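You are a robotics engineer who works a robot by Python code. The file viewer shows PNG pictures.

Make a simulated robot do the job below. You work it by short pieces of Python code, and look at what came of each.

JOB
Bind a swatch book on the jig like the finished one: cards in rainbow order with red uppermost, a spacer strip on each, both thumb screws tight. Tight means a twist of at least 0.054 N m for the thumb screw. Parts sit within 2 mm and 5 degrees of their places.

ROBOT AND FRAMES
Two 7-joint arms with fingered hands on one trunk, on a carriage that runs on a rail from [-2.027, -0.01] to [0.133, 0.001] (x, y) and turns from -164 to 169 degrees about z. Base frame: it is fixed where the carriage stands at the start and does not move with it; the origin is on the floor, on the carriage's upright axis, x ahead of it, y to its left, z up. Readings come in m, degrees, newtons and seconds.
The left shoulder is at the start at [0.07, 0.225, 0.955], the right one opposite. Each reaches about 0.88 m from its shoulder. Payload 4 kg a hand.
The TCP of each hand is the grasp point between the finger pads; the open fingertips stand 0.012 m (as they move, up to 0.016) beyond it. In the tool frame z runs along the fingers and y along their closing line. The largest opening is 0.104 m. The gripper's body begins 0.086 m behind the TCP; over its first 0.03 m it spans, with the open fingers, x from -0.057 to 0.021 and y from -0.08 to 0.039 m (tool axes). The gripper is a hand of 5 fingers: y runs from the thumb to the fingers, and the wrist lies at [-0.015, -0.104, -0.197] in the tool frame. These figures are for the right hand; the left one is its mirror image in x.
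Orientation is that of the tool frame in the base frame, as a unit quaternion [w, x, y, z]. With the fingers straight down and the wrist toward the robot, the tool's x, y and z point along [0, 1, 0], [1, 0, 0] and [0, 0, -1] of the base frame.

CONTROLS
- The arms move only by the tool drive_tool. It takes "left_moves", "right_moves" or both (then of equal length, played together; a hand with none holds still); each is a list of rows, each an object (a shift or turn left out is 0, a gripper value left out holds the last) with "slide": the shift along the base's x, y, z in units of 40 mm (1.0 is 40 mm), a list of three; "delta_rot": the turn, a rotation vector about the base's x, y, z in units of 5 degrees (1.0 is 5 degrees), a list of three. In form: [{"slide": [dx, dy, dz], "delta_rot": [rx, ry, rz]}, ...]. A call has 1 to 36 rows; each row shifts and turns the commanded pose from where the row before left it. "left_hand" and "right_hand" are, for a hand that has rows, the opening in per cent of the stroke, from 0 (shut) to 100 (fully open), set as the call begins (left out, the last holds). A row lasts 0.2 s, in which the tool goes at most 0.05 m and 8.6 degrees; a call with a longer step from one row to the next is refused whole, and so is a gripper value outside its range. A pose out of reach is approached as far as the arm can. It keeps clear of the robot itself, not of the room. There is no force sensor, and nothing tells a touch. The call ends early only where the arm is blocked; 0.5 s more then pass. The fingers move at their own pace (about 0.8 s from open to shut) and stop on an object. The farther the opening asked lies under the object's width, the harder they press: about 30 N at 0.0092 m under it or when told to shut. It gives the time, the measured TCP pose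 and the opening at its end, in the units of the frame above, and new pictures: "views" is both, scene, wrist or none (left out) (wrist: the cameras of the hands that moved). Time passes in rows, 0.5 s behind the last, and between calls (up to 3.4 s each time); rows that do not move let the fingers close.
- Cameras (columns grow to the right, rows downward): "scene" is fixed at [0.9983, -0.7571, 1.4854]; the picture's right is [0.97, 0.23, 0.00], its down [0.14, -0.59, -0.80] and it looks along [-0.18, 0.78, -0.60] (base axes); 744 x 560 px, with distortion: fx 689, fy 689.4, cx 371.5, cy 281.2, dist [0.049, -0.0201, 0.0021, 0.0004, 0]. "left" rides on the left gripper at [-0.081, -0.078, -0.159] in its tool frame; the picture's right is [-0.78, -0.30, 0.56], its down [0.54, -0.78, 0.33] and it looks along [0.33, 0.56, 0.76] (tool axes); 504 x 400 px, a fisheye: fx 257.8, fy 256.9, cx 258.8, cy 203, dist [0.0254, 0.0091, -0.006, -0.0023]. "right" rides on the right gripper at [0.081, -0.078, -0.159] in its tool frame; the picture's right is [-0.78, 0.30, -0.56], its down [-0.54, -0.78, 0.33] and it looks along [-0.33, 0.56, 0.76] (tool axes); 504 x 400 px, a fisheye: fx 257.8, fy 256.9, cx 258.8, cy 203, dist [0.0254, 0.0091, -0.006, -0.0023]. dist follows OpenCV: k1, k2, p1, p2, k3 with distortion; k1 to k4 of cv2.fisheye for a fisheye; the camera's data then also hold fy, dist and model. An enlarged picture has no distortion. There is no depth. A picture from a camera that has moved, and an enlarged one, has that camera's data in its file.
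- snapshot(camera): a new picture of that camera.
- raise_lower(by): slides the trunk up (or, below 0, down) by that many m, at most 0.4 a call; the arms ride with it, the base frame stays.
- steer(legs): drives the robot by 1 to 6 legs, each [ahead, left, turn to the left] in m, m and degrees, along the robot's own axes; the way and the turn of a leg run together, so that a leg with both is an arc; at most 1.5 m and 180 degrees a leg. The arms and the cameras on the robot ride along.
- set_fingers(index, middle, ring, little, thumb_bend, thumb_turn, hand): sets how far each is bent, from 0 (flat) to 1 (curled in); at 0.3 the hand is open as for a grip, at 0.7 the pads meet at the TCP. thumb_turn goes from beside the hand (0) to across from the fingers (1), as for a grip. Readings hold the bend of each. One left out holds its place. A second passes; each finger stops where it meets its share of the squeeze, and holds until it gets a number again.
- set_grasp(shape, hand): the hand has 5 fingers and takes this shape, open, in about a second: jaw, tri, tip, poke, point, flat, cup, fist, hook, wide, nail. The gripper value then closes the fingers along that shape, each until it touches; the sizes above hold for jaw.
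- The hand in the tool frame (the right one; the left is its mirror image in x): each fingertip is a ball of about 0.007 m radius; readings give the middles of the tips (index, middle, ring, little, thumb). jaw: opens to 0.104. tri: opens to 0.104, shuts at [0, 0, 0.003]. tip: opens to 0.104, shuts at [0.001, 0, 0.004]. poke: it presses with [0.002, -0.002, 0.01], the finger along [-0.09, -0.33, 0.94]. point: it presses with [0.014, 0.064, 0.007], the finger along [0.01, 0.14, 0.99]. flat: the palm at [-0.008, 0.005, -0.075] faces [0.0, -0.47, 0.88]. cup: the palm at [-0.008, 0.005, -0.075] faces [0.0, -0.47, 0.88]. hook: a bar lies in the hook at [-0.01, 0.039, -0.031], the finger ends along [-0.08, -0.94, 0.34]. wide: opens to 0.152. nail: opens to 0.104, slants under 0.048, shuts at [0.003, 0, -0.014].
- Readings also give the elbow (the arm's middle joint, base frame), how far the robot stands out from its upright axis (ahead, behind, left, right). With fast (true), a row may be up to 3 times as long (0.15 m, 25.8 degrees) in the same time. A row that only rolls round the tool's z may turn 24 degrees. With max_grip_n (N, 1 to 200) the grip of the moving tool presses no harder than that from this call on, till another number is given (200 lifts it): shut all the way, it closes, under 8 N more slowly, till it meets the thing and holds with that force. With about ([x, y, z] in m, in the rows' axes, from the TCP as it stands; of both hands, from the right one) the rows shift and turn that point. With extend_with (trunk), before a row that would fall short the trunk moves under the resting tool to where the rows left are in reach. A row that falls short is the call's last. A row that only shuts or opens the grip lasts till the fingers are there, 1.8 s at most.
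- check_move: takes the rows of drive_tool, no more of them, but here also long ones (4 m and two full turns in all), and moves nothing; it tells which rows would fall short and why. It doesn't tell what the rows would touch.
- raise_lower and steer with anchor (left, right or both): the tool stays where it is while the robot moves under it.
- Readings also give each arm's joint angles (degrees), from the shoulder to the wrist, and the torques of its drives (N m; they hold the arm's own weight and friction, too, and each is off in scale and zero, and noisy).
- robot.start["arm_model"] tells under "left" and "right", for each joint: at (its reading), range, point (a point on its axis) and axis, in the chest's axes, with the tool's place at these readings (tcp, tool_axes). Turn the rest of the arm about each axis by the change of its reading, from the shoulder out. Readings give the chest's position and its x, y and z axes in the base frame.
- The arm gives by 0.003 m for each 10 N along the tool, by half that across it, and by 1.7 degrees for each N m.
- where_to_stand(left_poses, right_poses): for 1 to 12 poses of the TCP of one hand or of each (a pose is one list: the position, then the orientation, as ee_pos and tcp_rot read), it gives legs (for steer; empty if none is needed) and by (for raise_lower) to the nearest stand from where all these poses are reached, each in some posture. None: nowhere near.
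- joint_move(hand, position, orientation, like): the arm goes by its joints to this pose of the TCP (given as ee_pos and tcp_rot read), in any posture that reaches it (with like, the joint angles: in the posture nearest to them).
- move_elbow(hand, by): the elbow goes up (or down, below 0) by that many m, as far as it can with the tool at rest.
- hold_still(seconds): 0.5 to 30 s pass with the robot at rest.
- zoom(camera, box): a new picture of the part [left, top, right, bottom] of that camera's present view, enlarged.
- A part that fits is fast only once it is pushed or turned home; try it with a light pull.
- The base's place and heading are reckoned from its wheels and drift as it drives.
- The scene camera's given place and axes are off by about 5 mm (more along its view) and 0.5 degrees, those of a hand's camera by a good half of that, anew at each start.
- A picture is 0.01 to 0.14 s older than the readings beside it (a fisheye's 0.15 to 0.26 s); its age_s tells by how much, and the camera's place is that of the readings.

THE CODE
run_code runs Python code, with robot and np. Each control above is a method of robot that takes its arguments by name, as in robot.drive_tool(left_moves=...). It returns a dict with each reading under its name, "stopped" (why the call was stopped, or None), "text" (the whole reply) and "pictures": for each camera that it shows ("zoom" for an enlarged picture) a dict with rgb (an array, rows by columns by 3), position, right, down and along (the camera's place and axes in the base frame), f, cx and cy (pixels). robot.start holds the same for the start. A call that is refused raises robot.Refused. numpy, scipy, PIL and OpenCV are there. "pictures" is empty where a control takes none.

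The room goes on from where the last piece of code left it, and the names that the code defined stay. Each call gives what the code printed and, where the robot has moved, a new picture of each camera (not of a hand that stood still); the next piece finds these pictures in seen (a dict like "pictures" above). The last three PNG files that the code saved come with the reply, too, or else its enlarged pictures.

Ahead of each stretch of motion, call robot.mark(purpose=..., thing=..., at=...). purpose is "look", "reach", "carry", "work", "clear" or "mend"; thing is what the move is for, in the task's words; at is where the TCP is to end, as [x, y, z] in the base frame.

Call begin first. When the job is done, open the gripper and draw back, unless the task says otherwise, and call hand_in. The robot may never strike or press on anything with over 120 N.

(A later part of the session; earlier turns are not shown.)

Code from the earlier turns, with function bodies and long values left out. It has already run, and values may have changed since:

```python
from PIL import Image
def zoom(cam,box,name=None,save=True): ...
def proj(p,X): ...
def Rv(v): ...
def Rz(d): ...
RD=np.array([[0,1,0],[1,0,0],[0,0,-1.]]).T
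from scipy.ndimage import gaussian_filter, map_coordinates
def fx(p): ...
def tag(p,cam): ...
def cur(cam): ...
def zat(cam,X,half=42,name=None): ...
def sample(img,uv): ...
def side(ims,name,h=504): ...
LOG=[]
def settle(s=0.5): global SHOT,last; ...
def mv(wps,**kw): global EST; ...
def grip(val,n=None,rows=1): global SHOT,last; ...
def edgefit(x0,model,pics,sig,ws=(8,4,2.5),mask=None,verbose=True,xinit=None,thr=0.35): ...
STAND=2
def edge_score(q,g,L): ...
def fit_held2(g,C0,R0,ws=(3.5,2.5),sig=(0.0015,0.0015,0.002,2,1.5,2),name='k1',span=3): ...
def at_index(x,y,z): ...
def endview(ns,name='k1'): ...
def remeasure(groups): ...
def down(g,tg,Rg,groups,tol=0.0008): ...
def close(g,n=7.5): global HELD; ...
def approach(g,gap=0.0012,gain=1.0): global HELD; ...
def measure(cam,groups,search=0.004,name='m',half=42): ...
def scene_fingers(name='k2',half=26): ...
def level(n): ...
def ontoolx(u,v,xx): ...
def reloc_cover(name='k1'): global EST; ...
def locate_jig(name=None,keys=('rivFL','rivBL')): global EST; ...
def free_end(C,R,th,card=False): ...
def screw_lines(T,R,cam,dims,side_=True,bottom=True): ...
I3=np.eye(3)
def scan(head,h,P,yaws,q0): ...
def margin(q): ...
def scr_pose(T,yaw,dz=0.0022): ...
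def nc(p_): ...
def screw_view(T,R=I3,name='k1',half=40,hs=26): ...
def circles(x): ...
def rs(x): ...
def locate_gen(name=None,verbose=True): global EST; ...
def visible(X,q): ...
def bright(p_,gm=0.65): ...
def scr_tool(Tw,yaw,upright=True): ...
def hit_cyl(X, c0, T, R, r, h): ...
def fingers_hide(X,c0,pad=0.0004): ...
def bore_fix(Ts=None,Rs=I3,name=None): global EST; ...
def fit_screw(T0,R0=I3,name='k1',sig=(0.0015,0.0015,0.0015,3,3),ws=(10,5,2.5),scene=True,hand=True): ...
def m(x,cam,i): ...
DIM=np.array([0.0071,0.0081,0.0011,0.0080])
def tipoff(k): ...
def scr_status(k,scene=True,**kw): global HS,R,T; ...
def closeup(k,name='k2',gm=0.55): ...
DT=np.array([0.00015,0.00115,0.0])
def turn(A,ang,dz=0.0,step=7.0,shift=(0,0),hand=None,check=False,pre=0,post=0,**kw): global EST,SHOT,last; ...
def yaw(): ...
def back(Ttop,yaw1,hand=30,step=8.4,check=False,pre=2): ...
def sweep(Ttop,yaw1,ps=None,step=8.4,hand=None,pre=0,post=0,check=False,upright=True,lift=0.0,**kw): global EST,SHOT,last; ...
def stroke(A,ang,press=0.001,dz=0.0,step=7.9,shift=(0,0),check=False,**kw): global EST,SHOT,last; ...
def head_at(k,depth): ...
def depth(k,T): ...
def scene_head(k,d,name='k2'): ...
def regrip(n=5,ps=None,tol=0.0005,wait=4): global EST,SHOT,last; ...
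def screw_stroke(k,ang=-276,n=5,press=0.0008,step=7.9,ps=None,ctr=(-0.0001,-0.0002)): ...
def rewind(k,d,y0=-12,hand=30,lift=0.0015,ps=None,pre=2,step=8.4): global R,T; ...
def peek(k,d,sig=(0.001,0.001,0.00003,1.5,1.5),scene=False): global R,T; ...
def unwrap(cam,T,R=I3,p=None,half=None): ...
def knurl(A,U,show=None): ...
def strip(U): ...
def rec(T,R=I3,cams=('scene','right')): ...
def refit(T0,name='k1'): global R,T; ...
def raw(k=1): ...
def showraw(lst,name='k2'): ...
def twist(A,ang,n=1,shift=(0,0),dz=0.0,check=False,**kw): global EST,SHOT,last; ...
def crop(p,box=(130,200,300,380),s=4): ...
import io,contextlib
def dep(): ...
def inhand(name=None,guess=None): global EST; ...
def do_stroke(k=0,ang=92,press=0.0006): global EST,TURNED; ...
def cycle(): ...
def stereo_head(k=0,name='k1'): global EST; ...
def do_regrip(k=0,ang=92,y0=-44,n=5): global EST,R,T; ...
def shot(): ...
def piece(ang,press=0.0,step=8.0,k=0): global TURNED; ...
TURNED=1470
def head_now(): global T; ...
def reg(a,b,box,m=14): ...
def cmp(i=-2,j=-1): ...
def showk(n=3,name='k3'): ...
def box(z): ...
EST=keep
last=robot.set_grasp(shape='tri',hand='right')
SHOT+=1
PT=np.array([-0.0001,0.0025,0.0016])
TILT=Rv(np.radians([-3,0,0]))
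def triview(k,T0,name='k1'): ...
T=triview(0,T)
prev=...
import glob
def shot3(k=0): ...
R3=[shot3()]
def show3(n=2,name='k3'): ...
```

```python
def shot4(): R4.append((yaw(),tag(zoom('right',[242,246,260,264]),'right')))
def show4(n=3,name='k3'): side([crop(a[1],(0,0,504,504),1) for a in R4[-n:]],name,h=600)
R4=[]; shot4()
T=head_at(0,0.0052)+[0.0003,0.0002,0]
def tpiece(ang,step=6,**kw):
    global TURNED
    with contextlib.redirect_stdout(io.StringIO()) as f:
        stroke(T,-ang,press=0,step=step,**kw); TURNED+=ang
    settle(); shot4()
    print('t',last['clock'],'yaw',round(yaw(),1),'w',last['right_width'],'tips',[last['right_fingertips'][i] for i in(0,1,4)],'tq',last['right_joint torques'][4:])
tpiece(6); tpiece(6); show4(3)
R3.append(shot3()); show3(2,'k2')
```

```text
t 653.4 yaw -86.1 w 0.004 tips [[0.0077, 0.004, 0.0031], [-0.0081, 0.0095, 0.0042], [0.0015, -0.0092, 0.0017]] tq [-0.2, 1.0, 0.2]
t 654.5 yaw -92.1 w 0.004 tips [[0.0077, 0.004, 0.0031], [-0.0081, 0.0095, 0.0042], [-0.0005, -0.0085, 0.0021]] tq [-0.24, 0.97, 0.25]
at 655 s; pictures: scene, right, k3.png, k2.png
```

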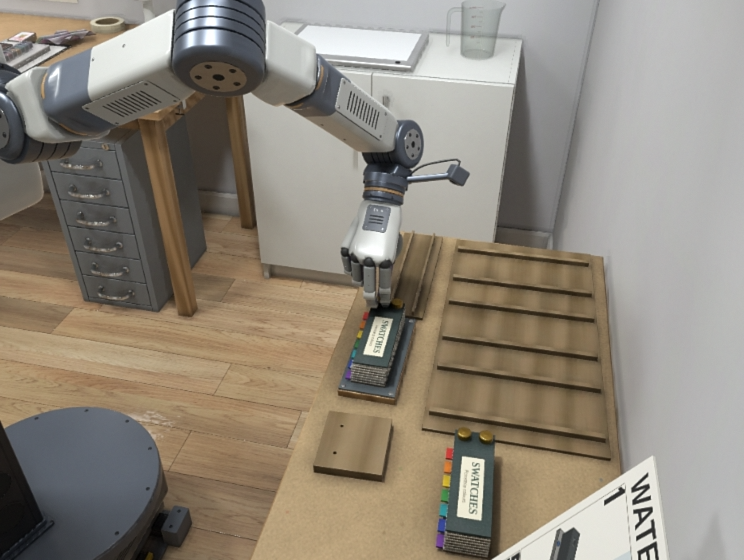

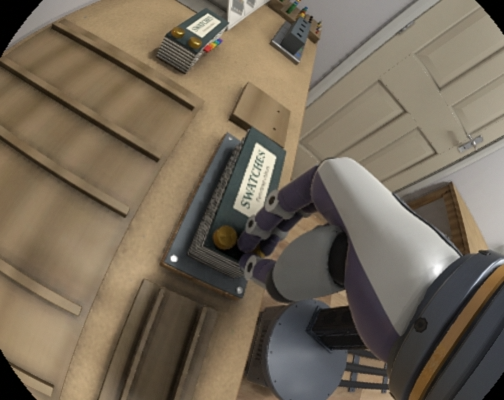

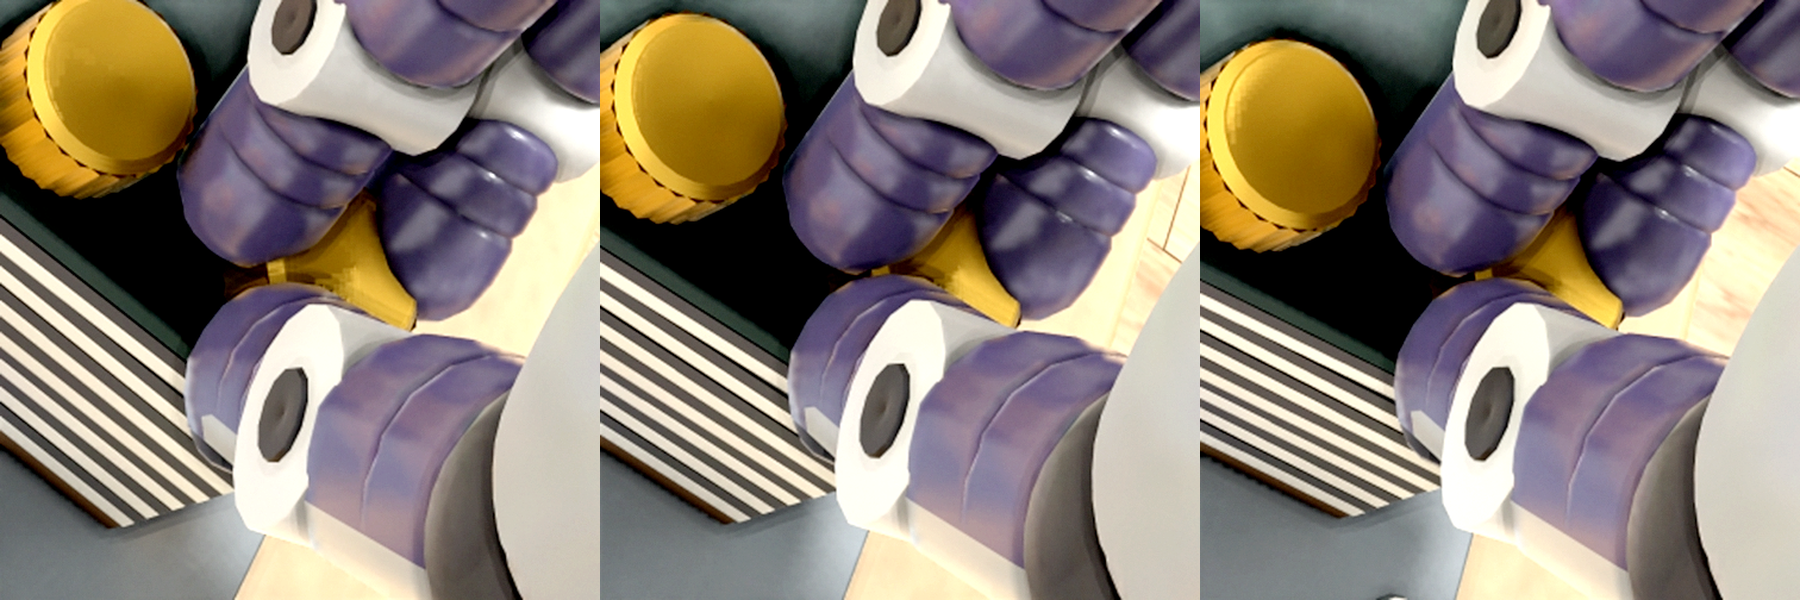

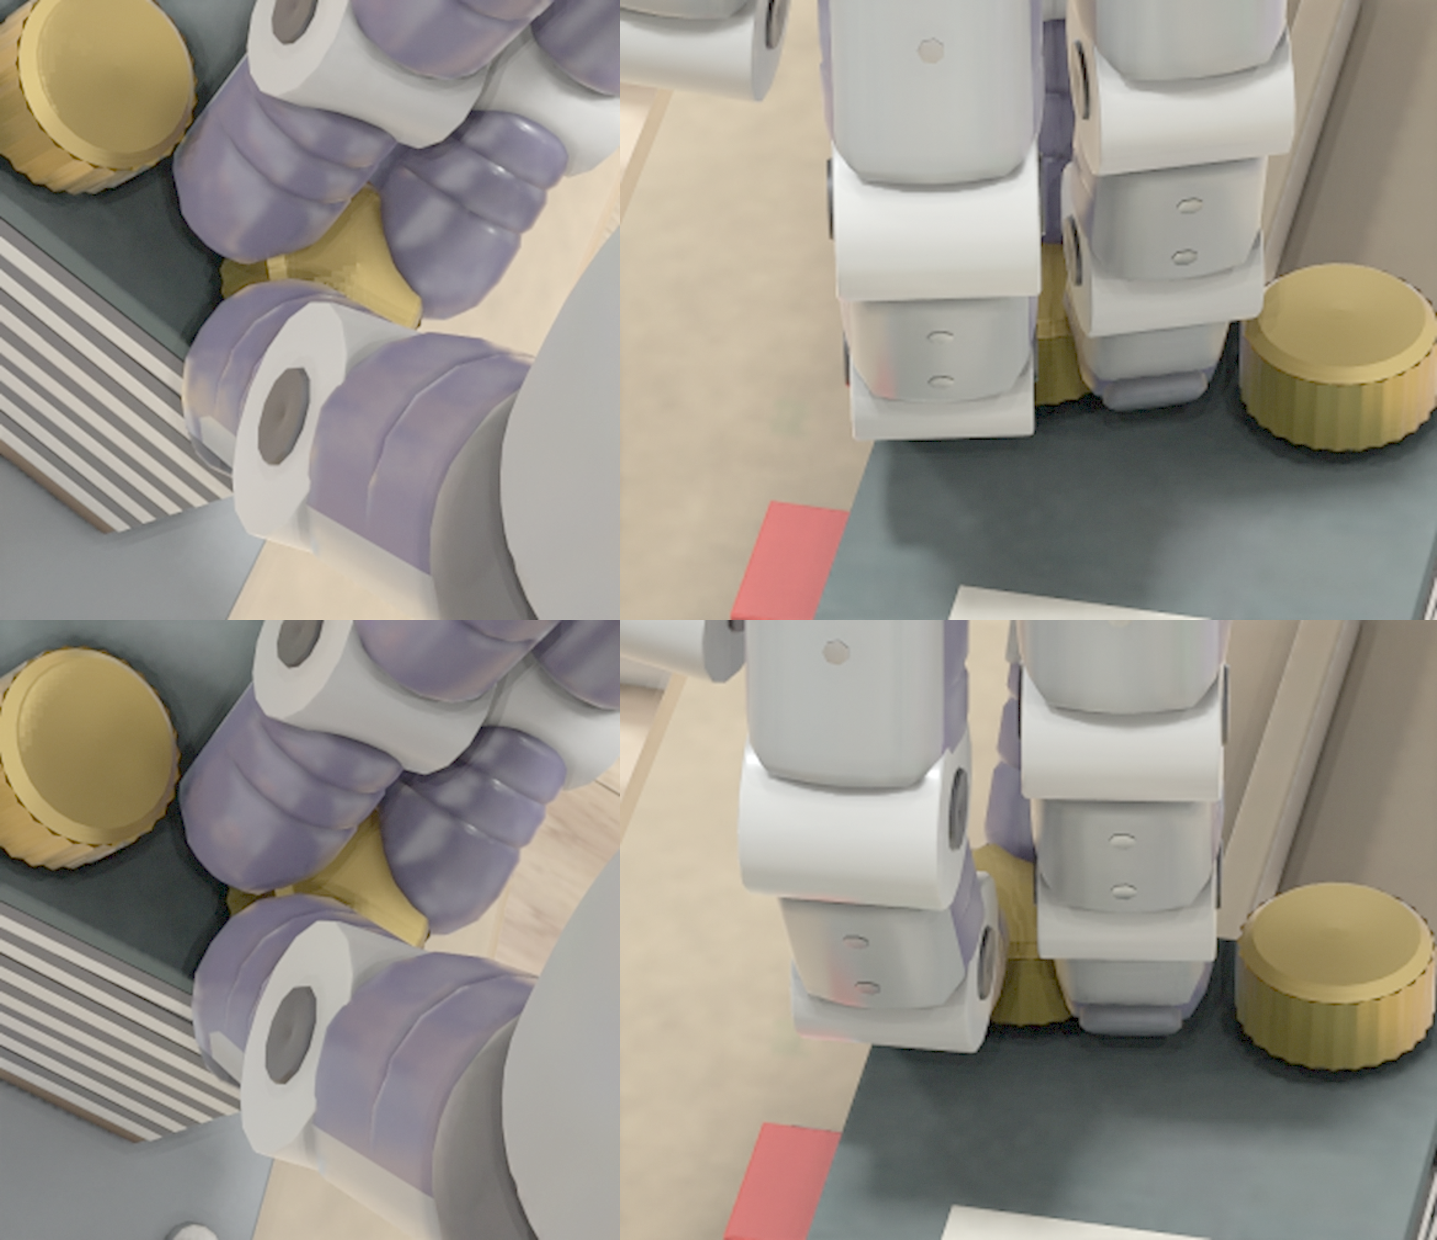

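```python
import os
fs=sorted(glob.glob('*_zoom.png'),key=lambda s:int(s.split('_')[0])); print(len(fs),fs[-30:]); print(os.getcwd(),[f for f in os.listdir('.') if not f.endswith('_zoom.png')][-20:])
if fs:
    im=Image.open(fs[-1]); print(im.info)
```

```text
0 []
/workdir/runs/start0 ['a.png', 'g.png', '.mark', 'c.png', 'h.png', 'i.png', '.shown', 'm4.png', 'm1.png', 'd.png', 'j2.png', 'e.png', 'printed.txt', 'r2.png', 'pics', 'm3.png', 'j3.png', 'k2.png', 'f.png', 'b.png']
at 655 s; pictures: none, as the robot has not moved
```

```python
fs=sorted(glob.glob('pics/*.png'),key=lambda s:int(os.path.basename(s).split('_')[0])); print(len(fs),[os.path.basename(f) for f in fs[-60:]])
im=Image.open(fs[-2]); print(im.size,im.info)
```

```text
2557 ['2588_zoom.png', '2589_zoom.png', '2590_zoom.png', '2591_zoom.png', '2592_zoom.png', '2593_scene.png', '2594_zoom.png', '2595_zoom.png', '2596_zoom.png', '2597_scene.png', '2597_right.png', '2597_left.png', '2600_right.png', '2601_zoom.png', '2602_zoom.png', '2603_zoom.png', '2604_zoom.png', '2605_zoom.png', '2606_zoom.png', '2607_scene.png', '2608_zoom.png', '2609_left.png', '2609_right.png', '2609_scene.png', '2612_right.png', '2613_zoom.png', '2614_zoom.png', '2615_zoom.png', '2616_zoom.png', '2617_zoom.png', '2618_zoom.png', '2619_scene.png', '2620_zoom.png', '2621_left.png', '2621_right.png', '2621_scene.png', '2624_right.png', '2625_zoom.png', '2626_zoom.png', '2627_zoom.png', '2628_zoom.png', '2629_zoom.png', '2630_zoom.png', '2631_scene.png', '2632_zoom.png', '2633_left.png', '2633_scene.png', '2633_right.png', '2634_zoom.png', '2635_zoom.png', '2636_zoom.png', '2639_zoom.png', '2642_zoom.png', '2643_right.png', '2644_zoom.png', '2645_scene.png', '2646_zoom.png', '2647_left.png', '2647_scene.png', '2647_right.png']
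(744, 560) {}
at 655 s; pictures: none, as the robot has not moved
```

```python
S5=[]
def shot5(k=0): S5.append((yaw(),zat('scene',head_at(k,0.0052)-[0,0,0.005],11)))
def show5(n=4,name='k3'):
    ims=[]
    for a in S5[-n:]:
        x=a[1]['rgb'][210:400,250:520].astype(float); x=np.clip((x/110)**0.6*255,0,255).astype(np.uint8)
        ims.append(Image.fromarray(x).resize((1080,760),Image.BICUBIC).crop((0,260,1080,700)))
    o=Image.new('RGB',(1080,440*len(ims)))
    for j,i in enumerate(ims): o.paste(i,(0,440*j))
    o.save(name+'.png')
S5.append(R3[0][::2]); shot5()
tpiece(6,right_hand=0.0,max_grip_n=10); shot5()
print(S5[-1][1]['rgb'].shape)
show5(3)
R3.append(shot3()); show3(1,'k2')
```

```text
t 655.7 yaw -98.1 w 0.0028 tips [[0.008, 0.004, 0.0031], [-0.0095, 0.0093, 0.0042], [-0.0014, -0.0084, 0.0017]] tq [0.31, 0.77, 0.16]
(564, 744, 3)
at 656 s; pictures: scene, right, k3.png, k2.png
```

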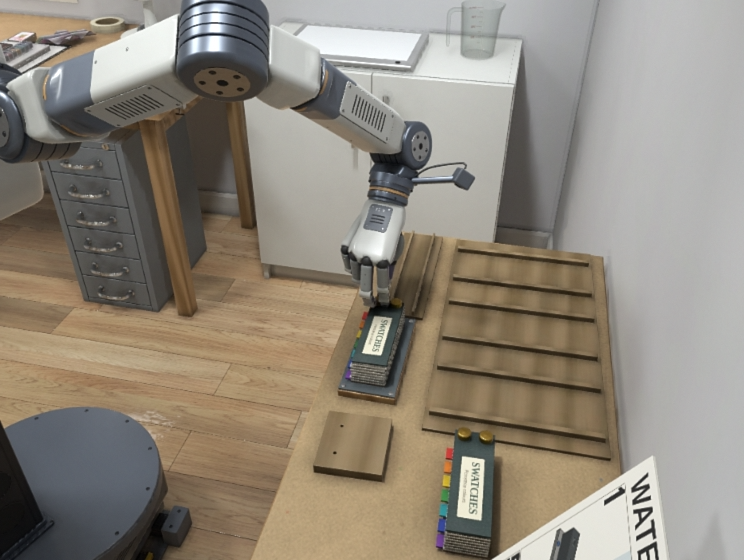

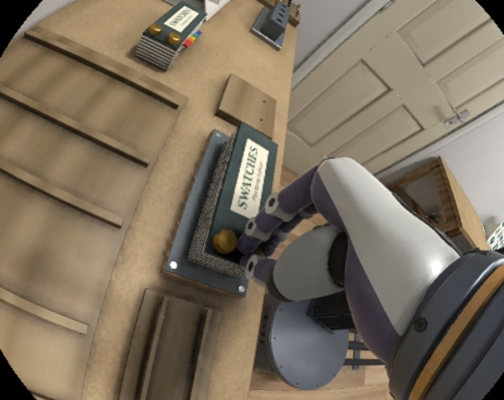

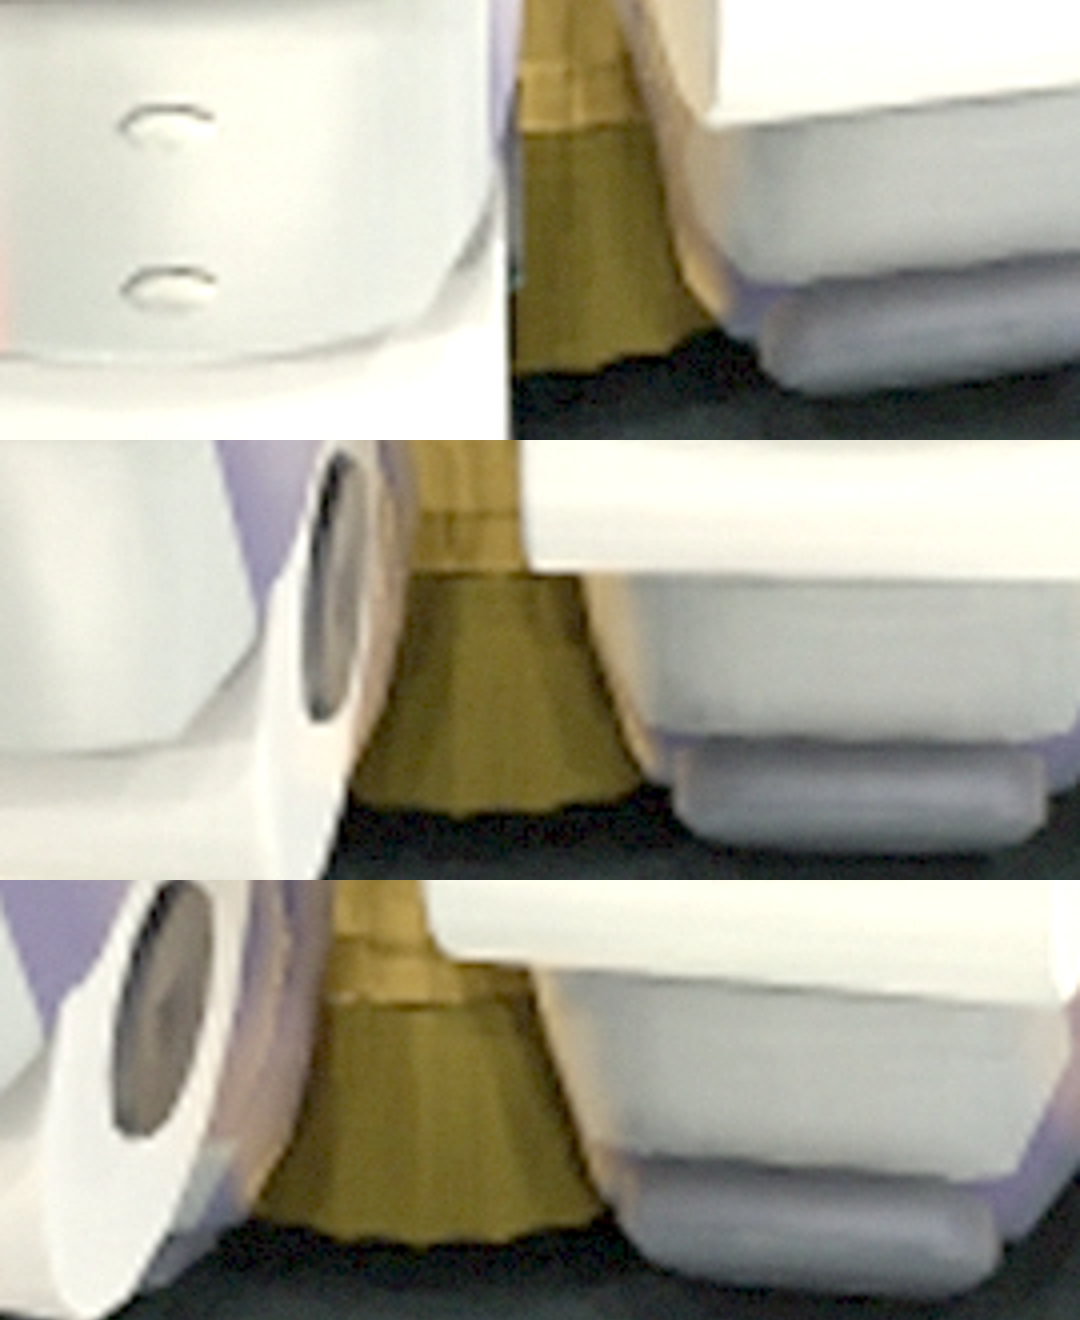

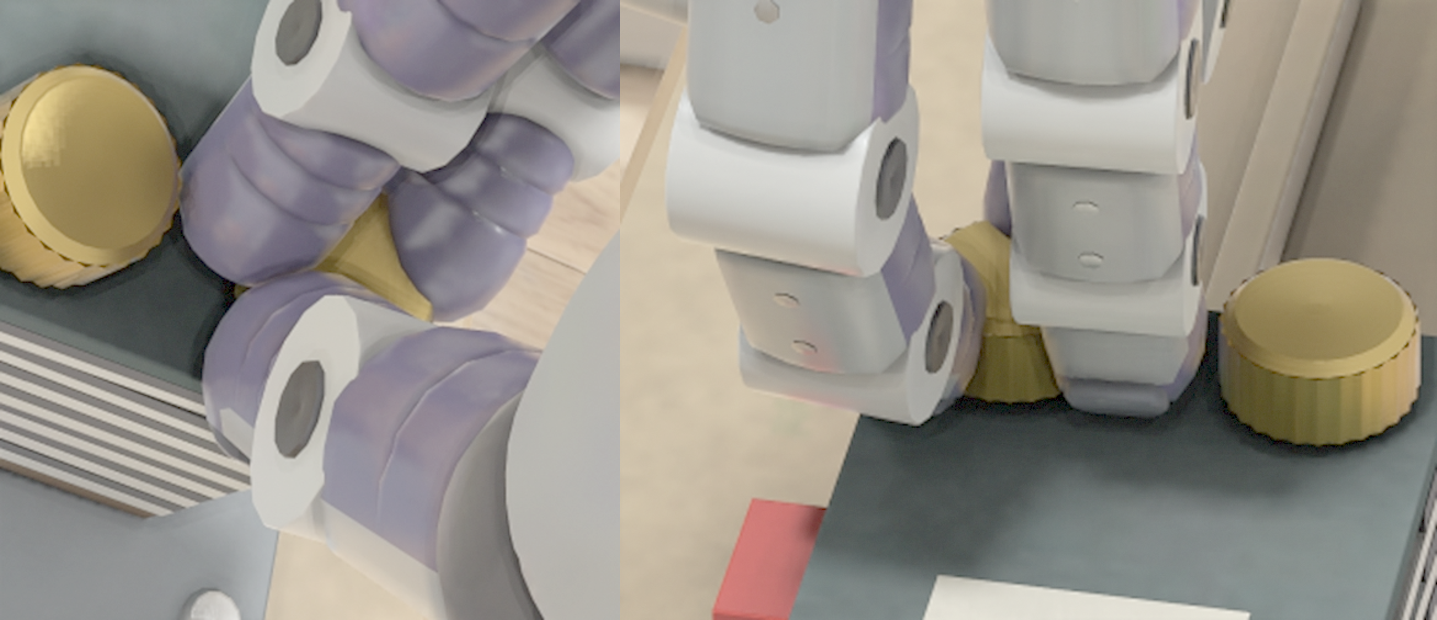

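```python
def show5(n=4,name='k3'):
    ims=[]
    for a in S5[-n:]:
        x=a[1]['rgb'][180:410,240:740].astype(float); x=np.clip((x/130)**0.6*255,0,255).astype(np.uint8)
        ims.append(Image.fromarray(x).resize((1500,690),Image.BICUBIC).crop((0,200,1500,690)))
    o=Image.new('RGB',(1500,490*len(ims)))
    for j,i in enumerate(ims): o.paste(i,(0,490*j))
    o.save(name+'.png')
T=head_at(0,0.0052)+[-0.0012,0.0003,0]
tpiece(6,shift=(0.0007,0)); shot5(); T=T+[0.0007,0,0]
tpiece(6,shift=(0.0005,0)); shot5(); T=T+[0.0005,0,0]
show5(3)
R3.append(shot3()); show3(2,'k2')
```

```text
t 657.1 yaw -104.1 w 0.0025 tips [[0.0076, 0.0017, 0.0033], [-0.0095, 0.0093, 0.0042], [-0.0007, -0.0081, 0.0026]] tq [0.29, 1.09, 0.17]
t 659.2 yaw -110.1 w 0.0026 tips [[0.0095, 0.0042, 0.0039], [-0.0085, 0.008, 0.0036], [0.0023, -0.0036, 0.0015]] tq [0.17, 0.86, 0.1]
at 659 s; pictures: scene, right, k3.png, k2.png
```

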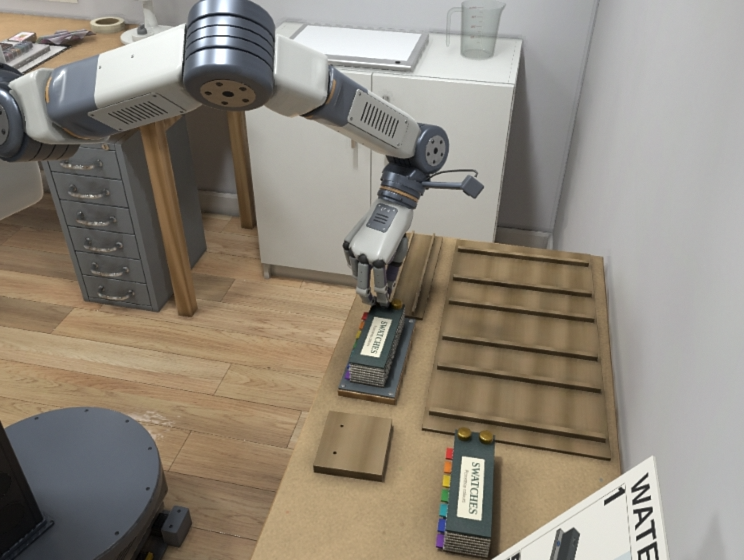

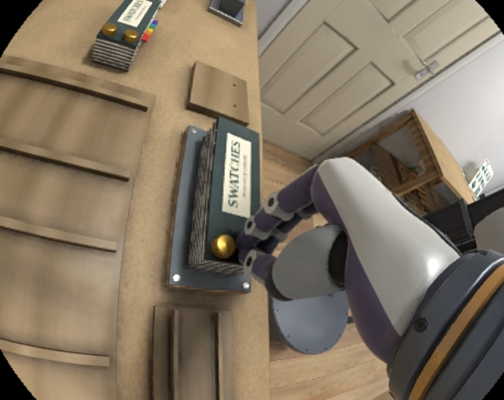

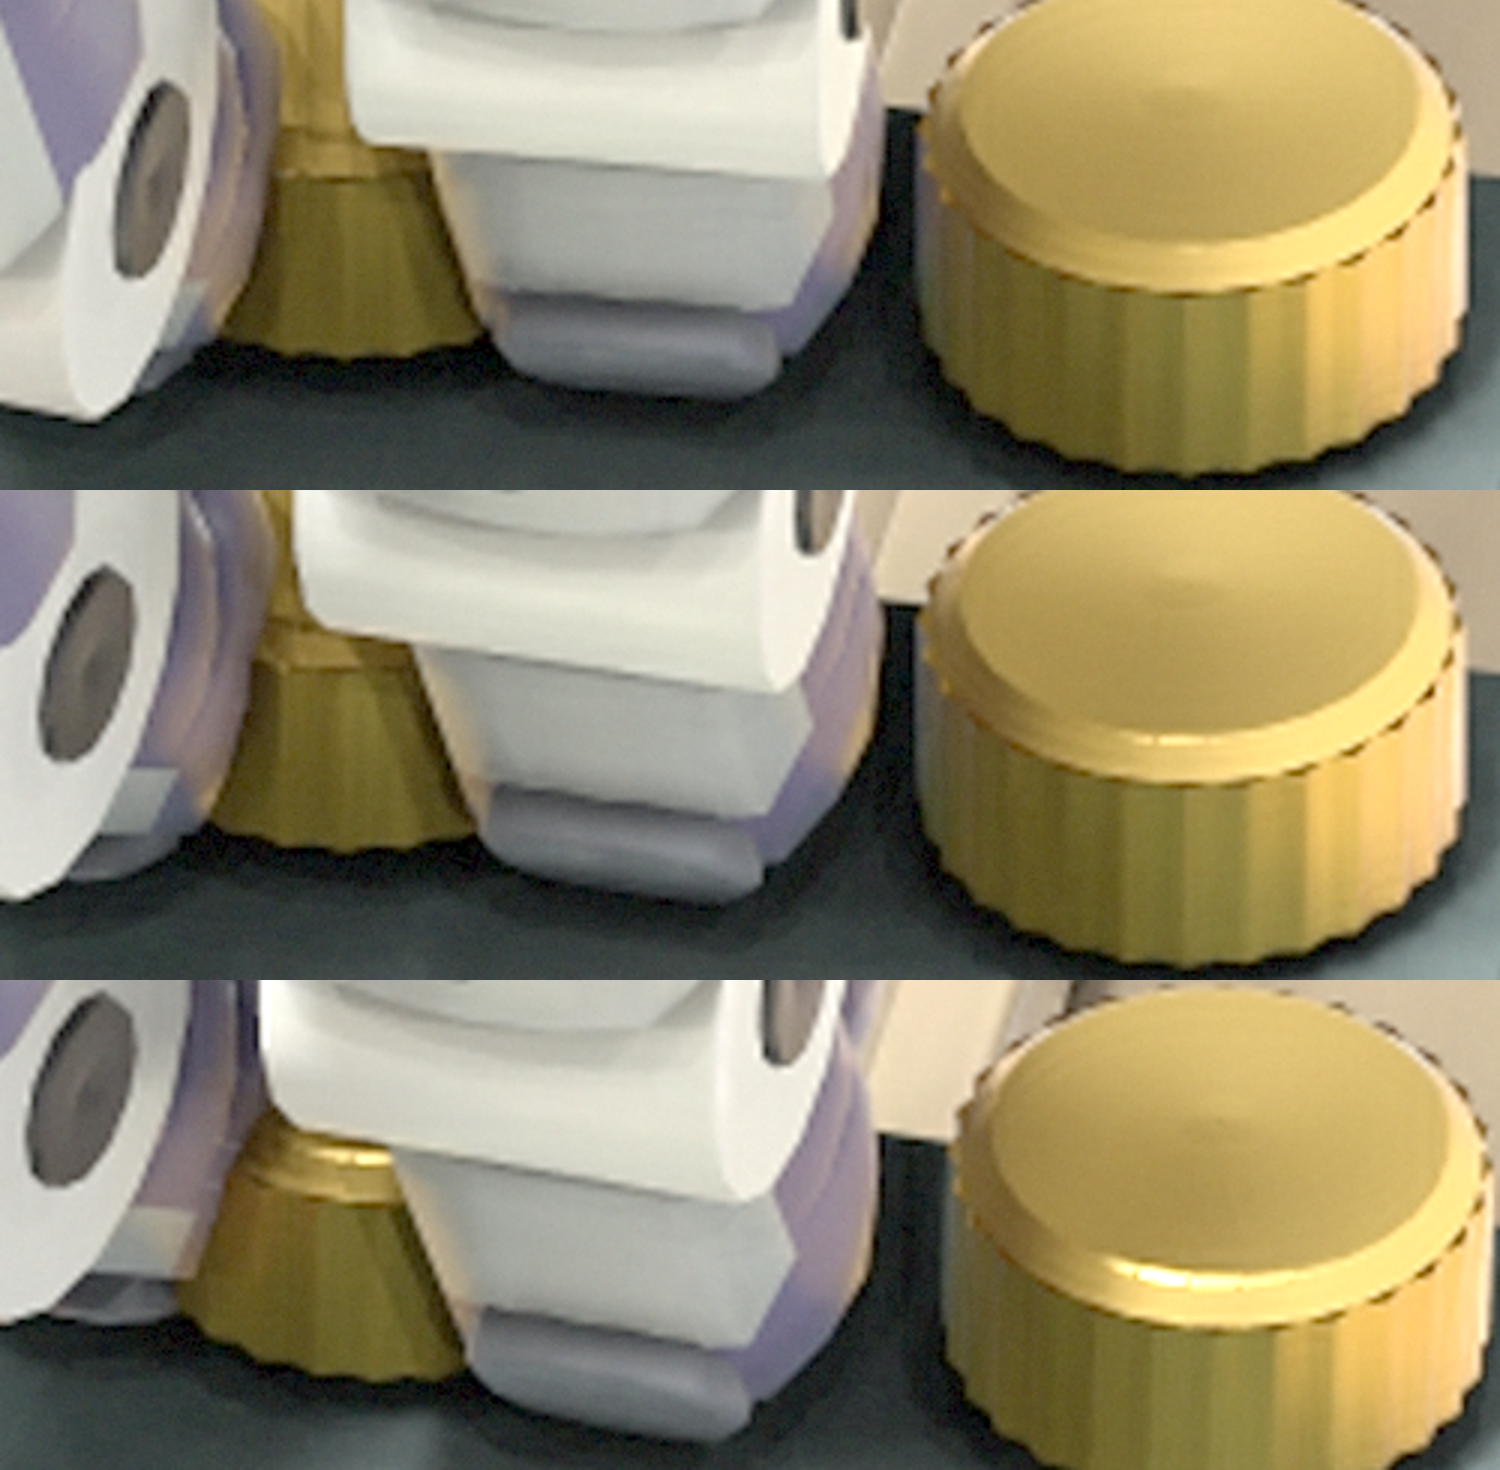

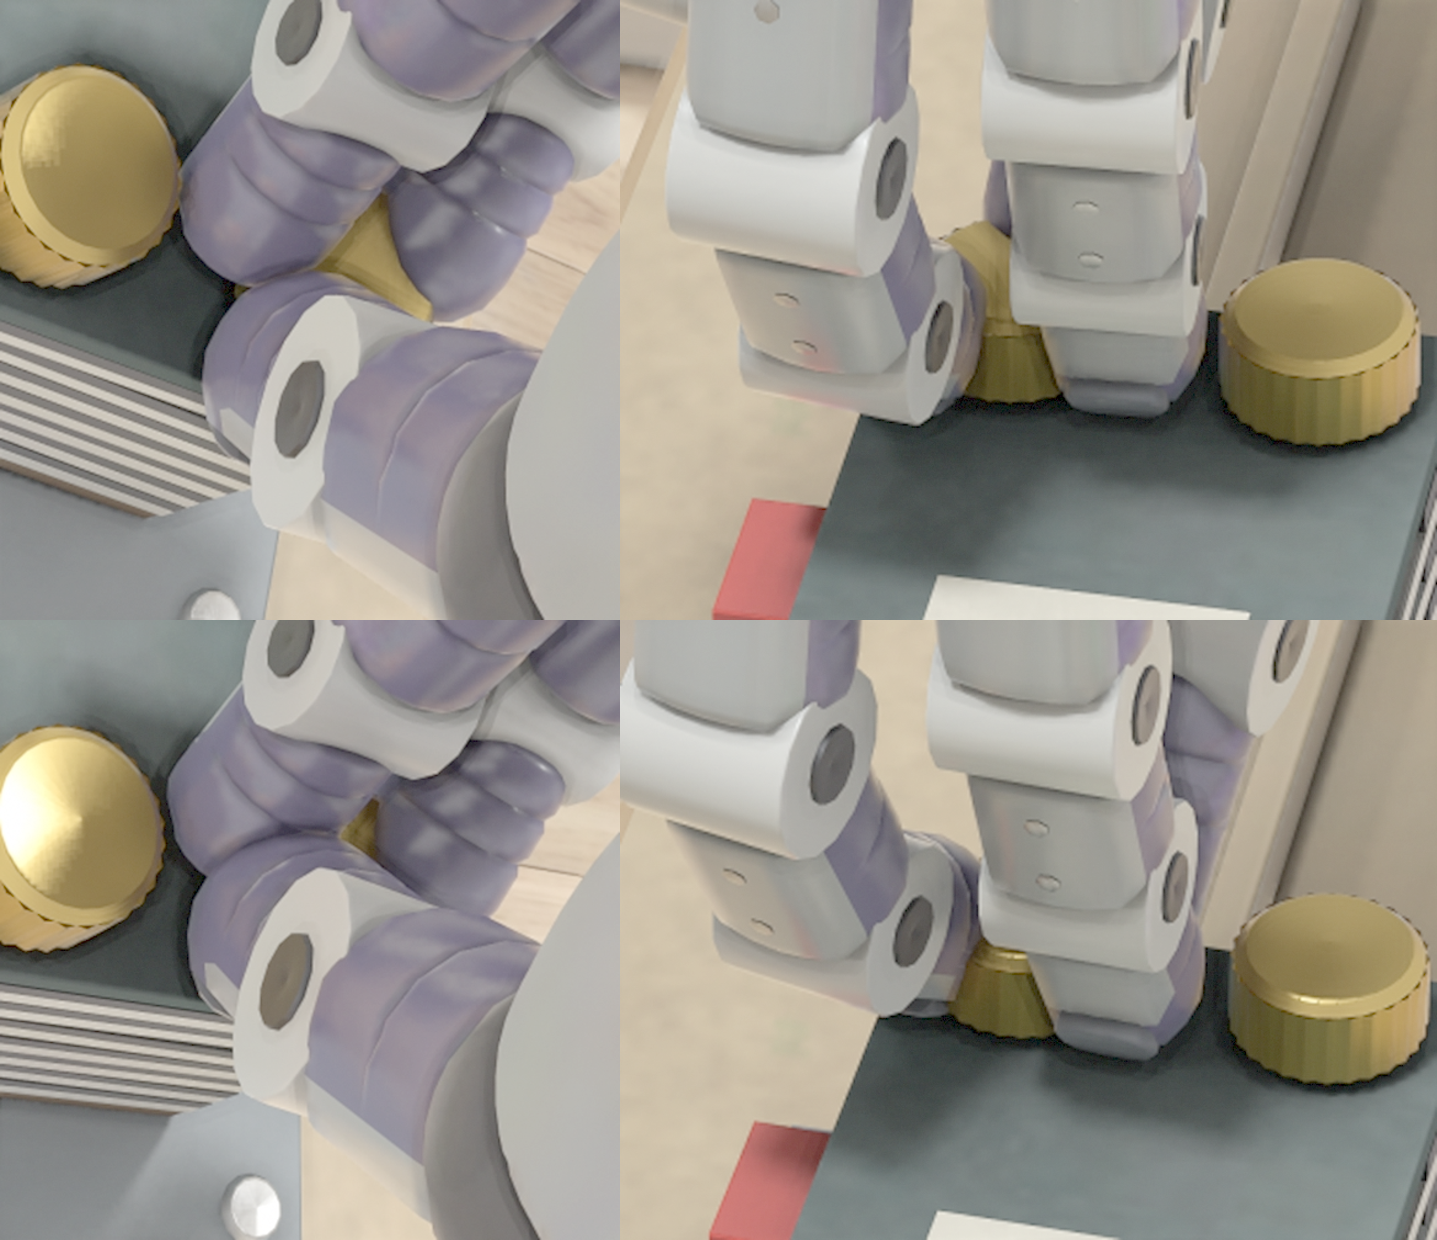

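```python
robot.mark(purpose="clear",thing="thumb screw",at=(EST[0]+EST[1]@DT).round(4).tolist())
grip(28); settle()
T=triview(0,head_at(0,0.0052))
def load(n):
    im=Image.open('pics/%d_zoom.png'%n); return im
print(load(2605).info, load(2605).size)
```

```text
t660.7 pos [0.8341 0.0312 0.865 ] err mm [-1.3 -2.2 -0.3] deg [-0.49 -0.    0.18] w 0.0308 stopped None 
 q [-20.0, 116.2, -23.0, 83.0, -65.6, 92.4, -15.7] chest z 1.1057 tips [0.0087, 0.0216, 0.0039] [0.0005, -0.0228, 0.0027]
riv 2 corners 2 refine [ 0.1   0.01 -0.07] true-est mm [-0.8 -0.7 -1.2] [-0.25 -0.23  0.19] true-read [ 0.5  1.1 -1. ]
edges [(94, 102)] med 0.71
screw shift [0.24 0.74 0.01] top in tool [-1.6   1.25 -0.01] axis lean x,y [0.6 0.4]
head [ 0.24  0.74 -5.19]
tips - top [[2.9, -23.2, -3.0], [-14.1, -17.3, -2.2], [9.8, 20.8, -3.9]] w 0.0297
{} (504, 504)
at 664 s; pictures: scene, right, k1.png
```

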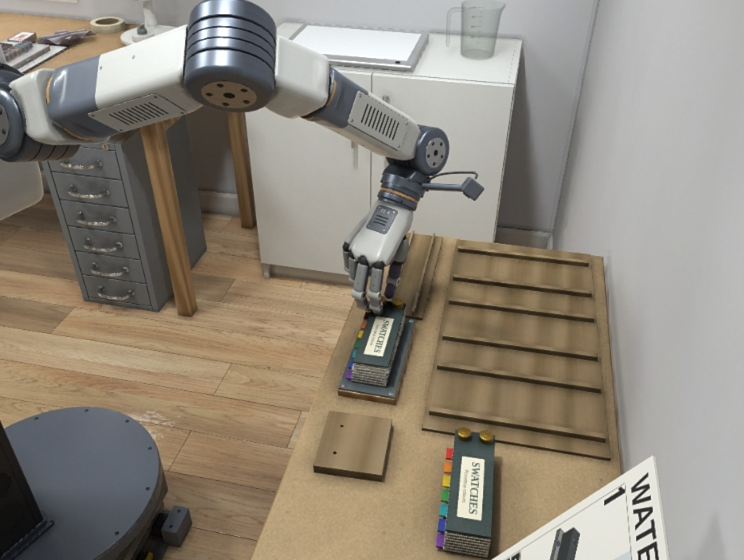

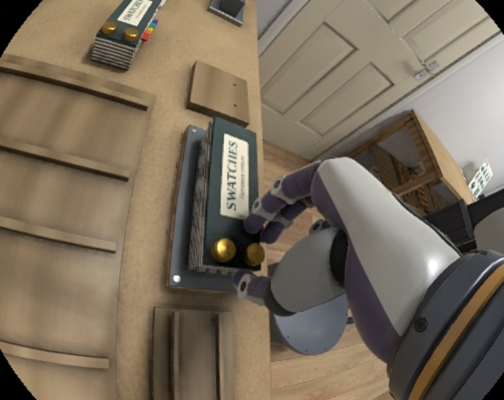

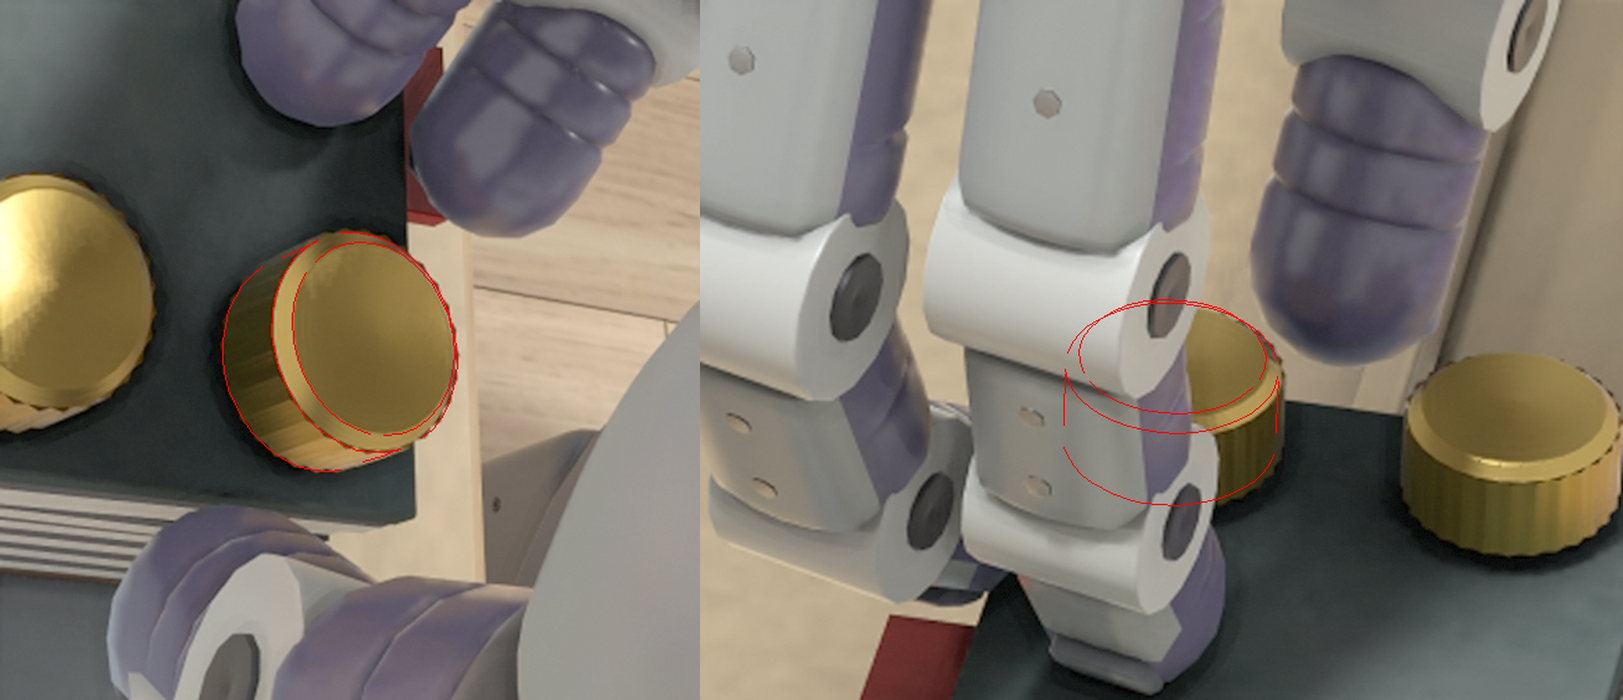

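```python
print([f for f in os.listdir('pics') if f.startswith('2605')])
im=Image.open('pics/2605_zoom.png'); im.load(); print(im.info, getattr(im,'text',None))
```

```text
['2605_zoom.png', '2605_zoom.json']
{} {}
at 664 s; pictures: none, as the robot has not moved
```

```python
import json
def load(n,cam):
    d=json.load(open('pics/%d_zoom.json'%n)); p={k:(np.array(v) if isinstance(v,list) else v) for k,v in d.items()}
    p['rgb']=np.array(Image.open('pics/%d_zoom.png'%n).convert('RGB')); p['cam']=cam; p['stand']=STAND; return p
pb=load(2605,'right'); print({k:v for k,v in pb.items() if k!='rgb'})
def phase(p,T0,show=None):
    def P_(x): return T0+x[:3],Rv(np.radians([x[3],x[4],0]))
    x=edgefit(np.zeros(5),lambda x,cam,i:screw_lines(*P_(x),cam,DIM),[p],(0.002,0.002,0.002,1,1),ws=(24,12,6,3,2),thr=0.15)
    T_,R_=P_(x); q=fx(p); g=gaussian_filter(np.sqrt(p['rgb'].astype(float)).mean(2),0.7)
    d=q['position']-T_; a0=np.degrees(np.arctan2(d[1],d[0]))
    A=np.arange(round(a0)-70,round(a0)+70,0.25); zs=np.linspace(0.0002,0.0090,72)
    rr=np.minimum(DIM[1],DIM[0]+zs/DIM[2]*(DIM[1]-DIM[0]))
    X=T_+np.stack([rr[:,None]*np.cos(np.radians(A)),rr[:,None]*np.sin(np.radians(A)),-zs[:,None]+0*A],-1).reshape(-1,3)@R_.T
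    U=sample(g,proj(q,X)).reshape(len(zs),-1)
    from scipy.ndimage import gaussian_filter1d
    out=[]
    for sl in (slice(60,68),slice(14,56)):
        s=U[sl].mean(0); hp=s-gaussian_filter1d(s,26); hp=hp/np.sqrt(gaussian_filter1d(hp**2,50)+1e-4)
        w=np.hanning(len(A)); F=(hp*w*np.exp(-1j*28*np.radians(A))).sum()/w.sum(); out+= [round((-np.degrees(np.angle(F))/28)%(360/28),1),round(abs(F),2)]
    print('view',round(a0),'phase edge/side',out); return A,U
Ub=phase(pb,head_at(0,0.0052)); pa=zat('right',head_at(0,0.0052)-[0,0,0.002],30); Ua=phase(pa,head_at(0,0.0052))
a0=min(Ub[0][0],Ua[0][0]); im=Image.new('L',(1500,264))
for j,u in enumerate((Ub,Ua)): im.paste(strip(u[1]),(int((u[0][0]-a0)*8),132*j))
im.save('k3.png')
```

```text
{'position': array([0.8956, 0.1269, 1.0414]), 'right': array([-0.6959, -0.4506,  0.5592]), 'down': array([-0.6869,  0.6449, -0.3352]), 'along': array([-0.2096, -0.6174, -0.7582]), 'f': 1880.2, 'cx': 371.1, 'cy': -153.3, 'age_s': 0.207, 'cam': 'right', 'stand': 2}
edges [(96, 102)] med 0.36
view 55 phase edge/side [np.float64(9.9), np.float64(0.64), np.float64(0.4), np.float64(0.35)]
edges [(88, 102)] med 0.56
view 26 phase edge/side [np.float64(11.9), np.float64(0.62), np.float64(2.3), np.float64(0.32)]
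at 664 s; pictures: k3.png
```

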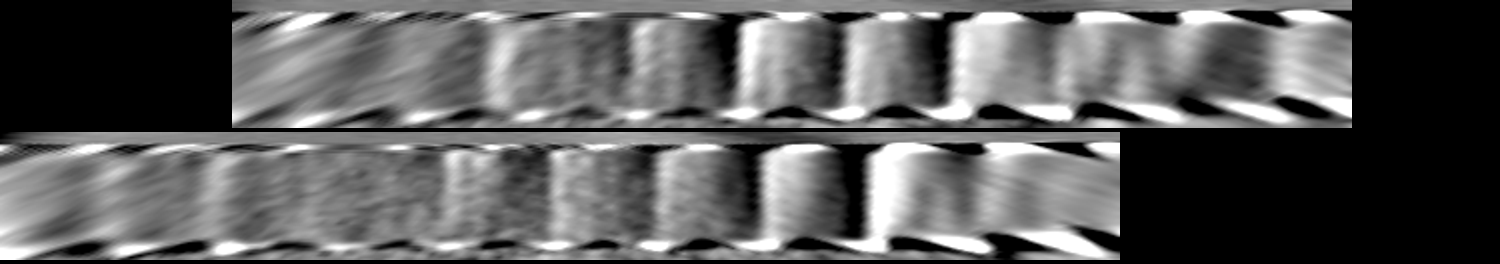

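```python
p0,R0=EST
PS=np.array([0.0030,0.0003,-0.0150])
Rg=Rz(-60)@RD; tgB=head_at(1,0.0052)-Rg@PS
robot.mark(purpose="reach",thing="thumb screw",at=(tgB+Rg@DT).round(4).tolist())
mv([(p0+[0,0,0.014],None,0.008),(np.r_[tgB[:2],0.888],Rg,0.012)])
last=robot.set_grasp(shape='nail',hand='right'); SHOT+=1
mv([(tgB+[0,0,0.036],Rg,0.002),(tgB+[0,0,0.014],Rg,0.008)],hand=24)
settle()
locate_gen()
Tb,Rb=fit_screw(head_at(1,0.0052),I3,scene=False,sig=(0.001,0.001,0.00005,2,2),name='k1',ws=(18,10,5,2.5)); print('head B',depth(1,Tb))
print(last['right_fingertips'],last['right_width'])
```

```text
t667.4 pos [0.8554 0.0296 0.8875] err mm [-0.4 -0.7 -0.5] deg [-0.03  0.11 -0.09] w 0.0296 stopped None 
 q [-2.2, 125.4, -40.3, 102.6, -88.4, 70.2, -45.3] chest z 1.1053 tips [0.009, 0.0209, 0.0042] [0.0005, -0.0228, 0.0027]
t671.3 pos [0.856  0.0291 0.8637] err mm [ 0.2 -1.2  0.5] deg [-0.03  0.11 -0.09] w 0.0256 stopped None 
 q [-4.6, 122.6, -39.7, 101.9, -90.7, 69.2, -43.0] chest z 1.1053 tips [0.0011, 0.0192, -0.0145] [0.0026, -0.0201, -0.0146]
riv 1 corners 1 refine [-0.03  0.35  0.68] true-est mm [0.1 0.1 0.1] [ 0.21  0.15 -0.05] true-read [ 0.   1.2 -0.4]
edges [(80, 102)] med 0.55
screw shift [ 0.13  0.43 -0.01] top in tool [ 3.17 -0.03 -0.92] axis lean x,y [-0.9 -0.3]
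head B [ 0.13  0.43 -5.21]
[[0.0011, 0.0192, -0.0145], [-0.0094, -0.005, -0.0465], [-0.0248, -0.0076, -0.0561], [-0.0355, -0.008, -0.062], [0.0026, -0.0201, -0.0146]] 0.0256
at 672 s; pictures: scene, right, k1.png
```

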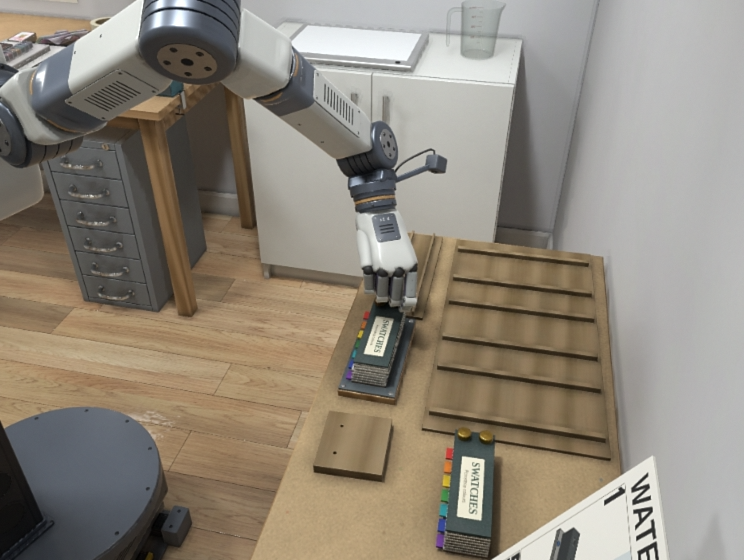

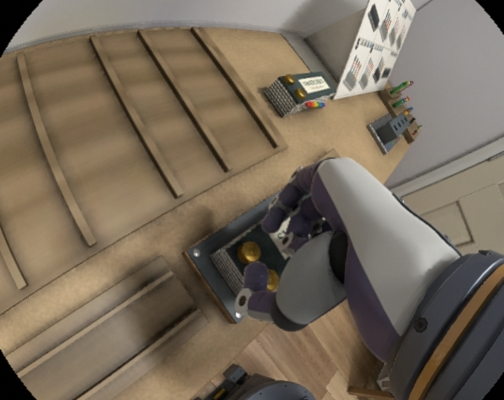

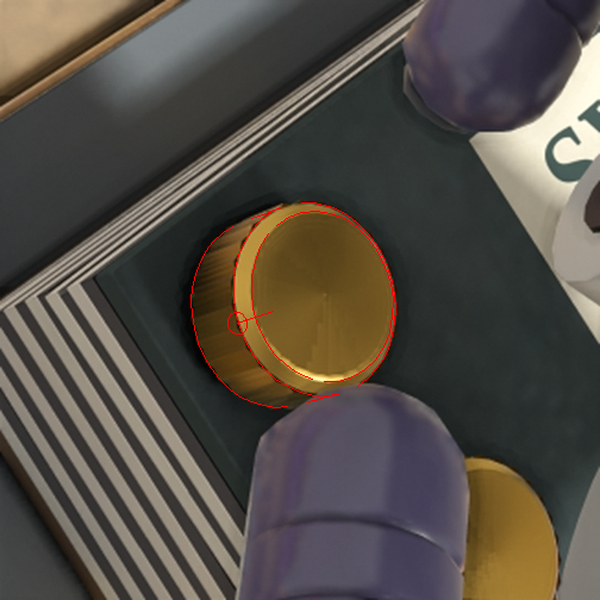

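```python
PS=np.array([0.0023,0.0003,-0.0150])
tg=Tb-EST[1]@PS
mv([(tg+[0,0,0.006],None,0.005),(tg+[0,0,0.0003],None,0.003)])
settle()
locate_gen()
T,R=fit_screw(head_at(1,0.0052),I3,scene=False,sig=(0.001,0.001,0.00005,2,2),name='k1',ws=(18,10,5,2.5)); print('head B',depth(1,T))
pB0=zat('right',head_at(1,0.0052)-[0,0,0.002],30); phase(pB0,head_at(1,0.0052));
```

```text
t673.1 pos [0.8574 0.0292 0.8496] err mm [ 0.9 -1.9  0.1] deg [-0.24 -0.03 -0.04] w 0.0256 stopped None 
 q [-6.1, 120.9, -39.1, 101.3, -92.1, 68.7, -41.9] chest z 1.1053 tips [0.0011, 0.0192, -0.0145] [0.0026, -0.0201, -0.0146]
riv 1 corners 1 refine [-0.02  0.43  0.83] true-est mm [ 0.7 -0.   0.2] [-0.14 -0.    0.01] true-read [-0.2  1.8  0.1]
edges [(91, 102)] med 0.54
screw shift [ 0.09  0.42 -0.  ] top in tool [  1.64  -0.05 -14.47] axis lean x,y [-1.5  1. ]
head B [ 0.09  0.42 -5.2 ]
edges [(89, 102)] med 0.37
view 73 phase edge/side [np.float64(11.3), np.float64(0.63), np.float64(12.6), np.float64(0.31)]
at 674 s; pictures: scene, right, k1.png
```

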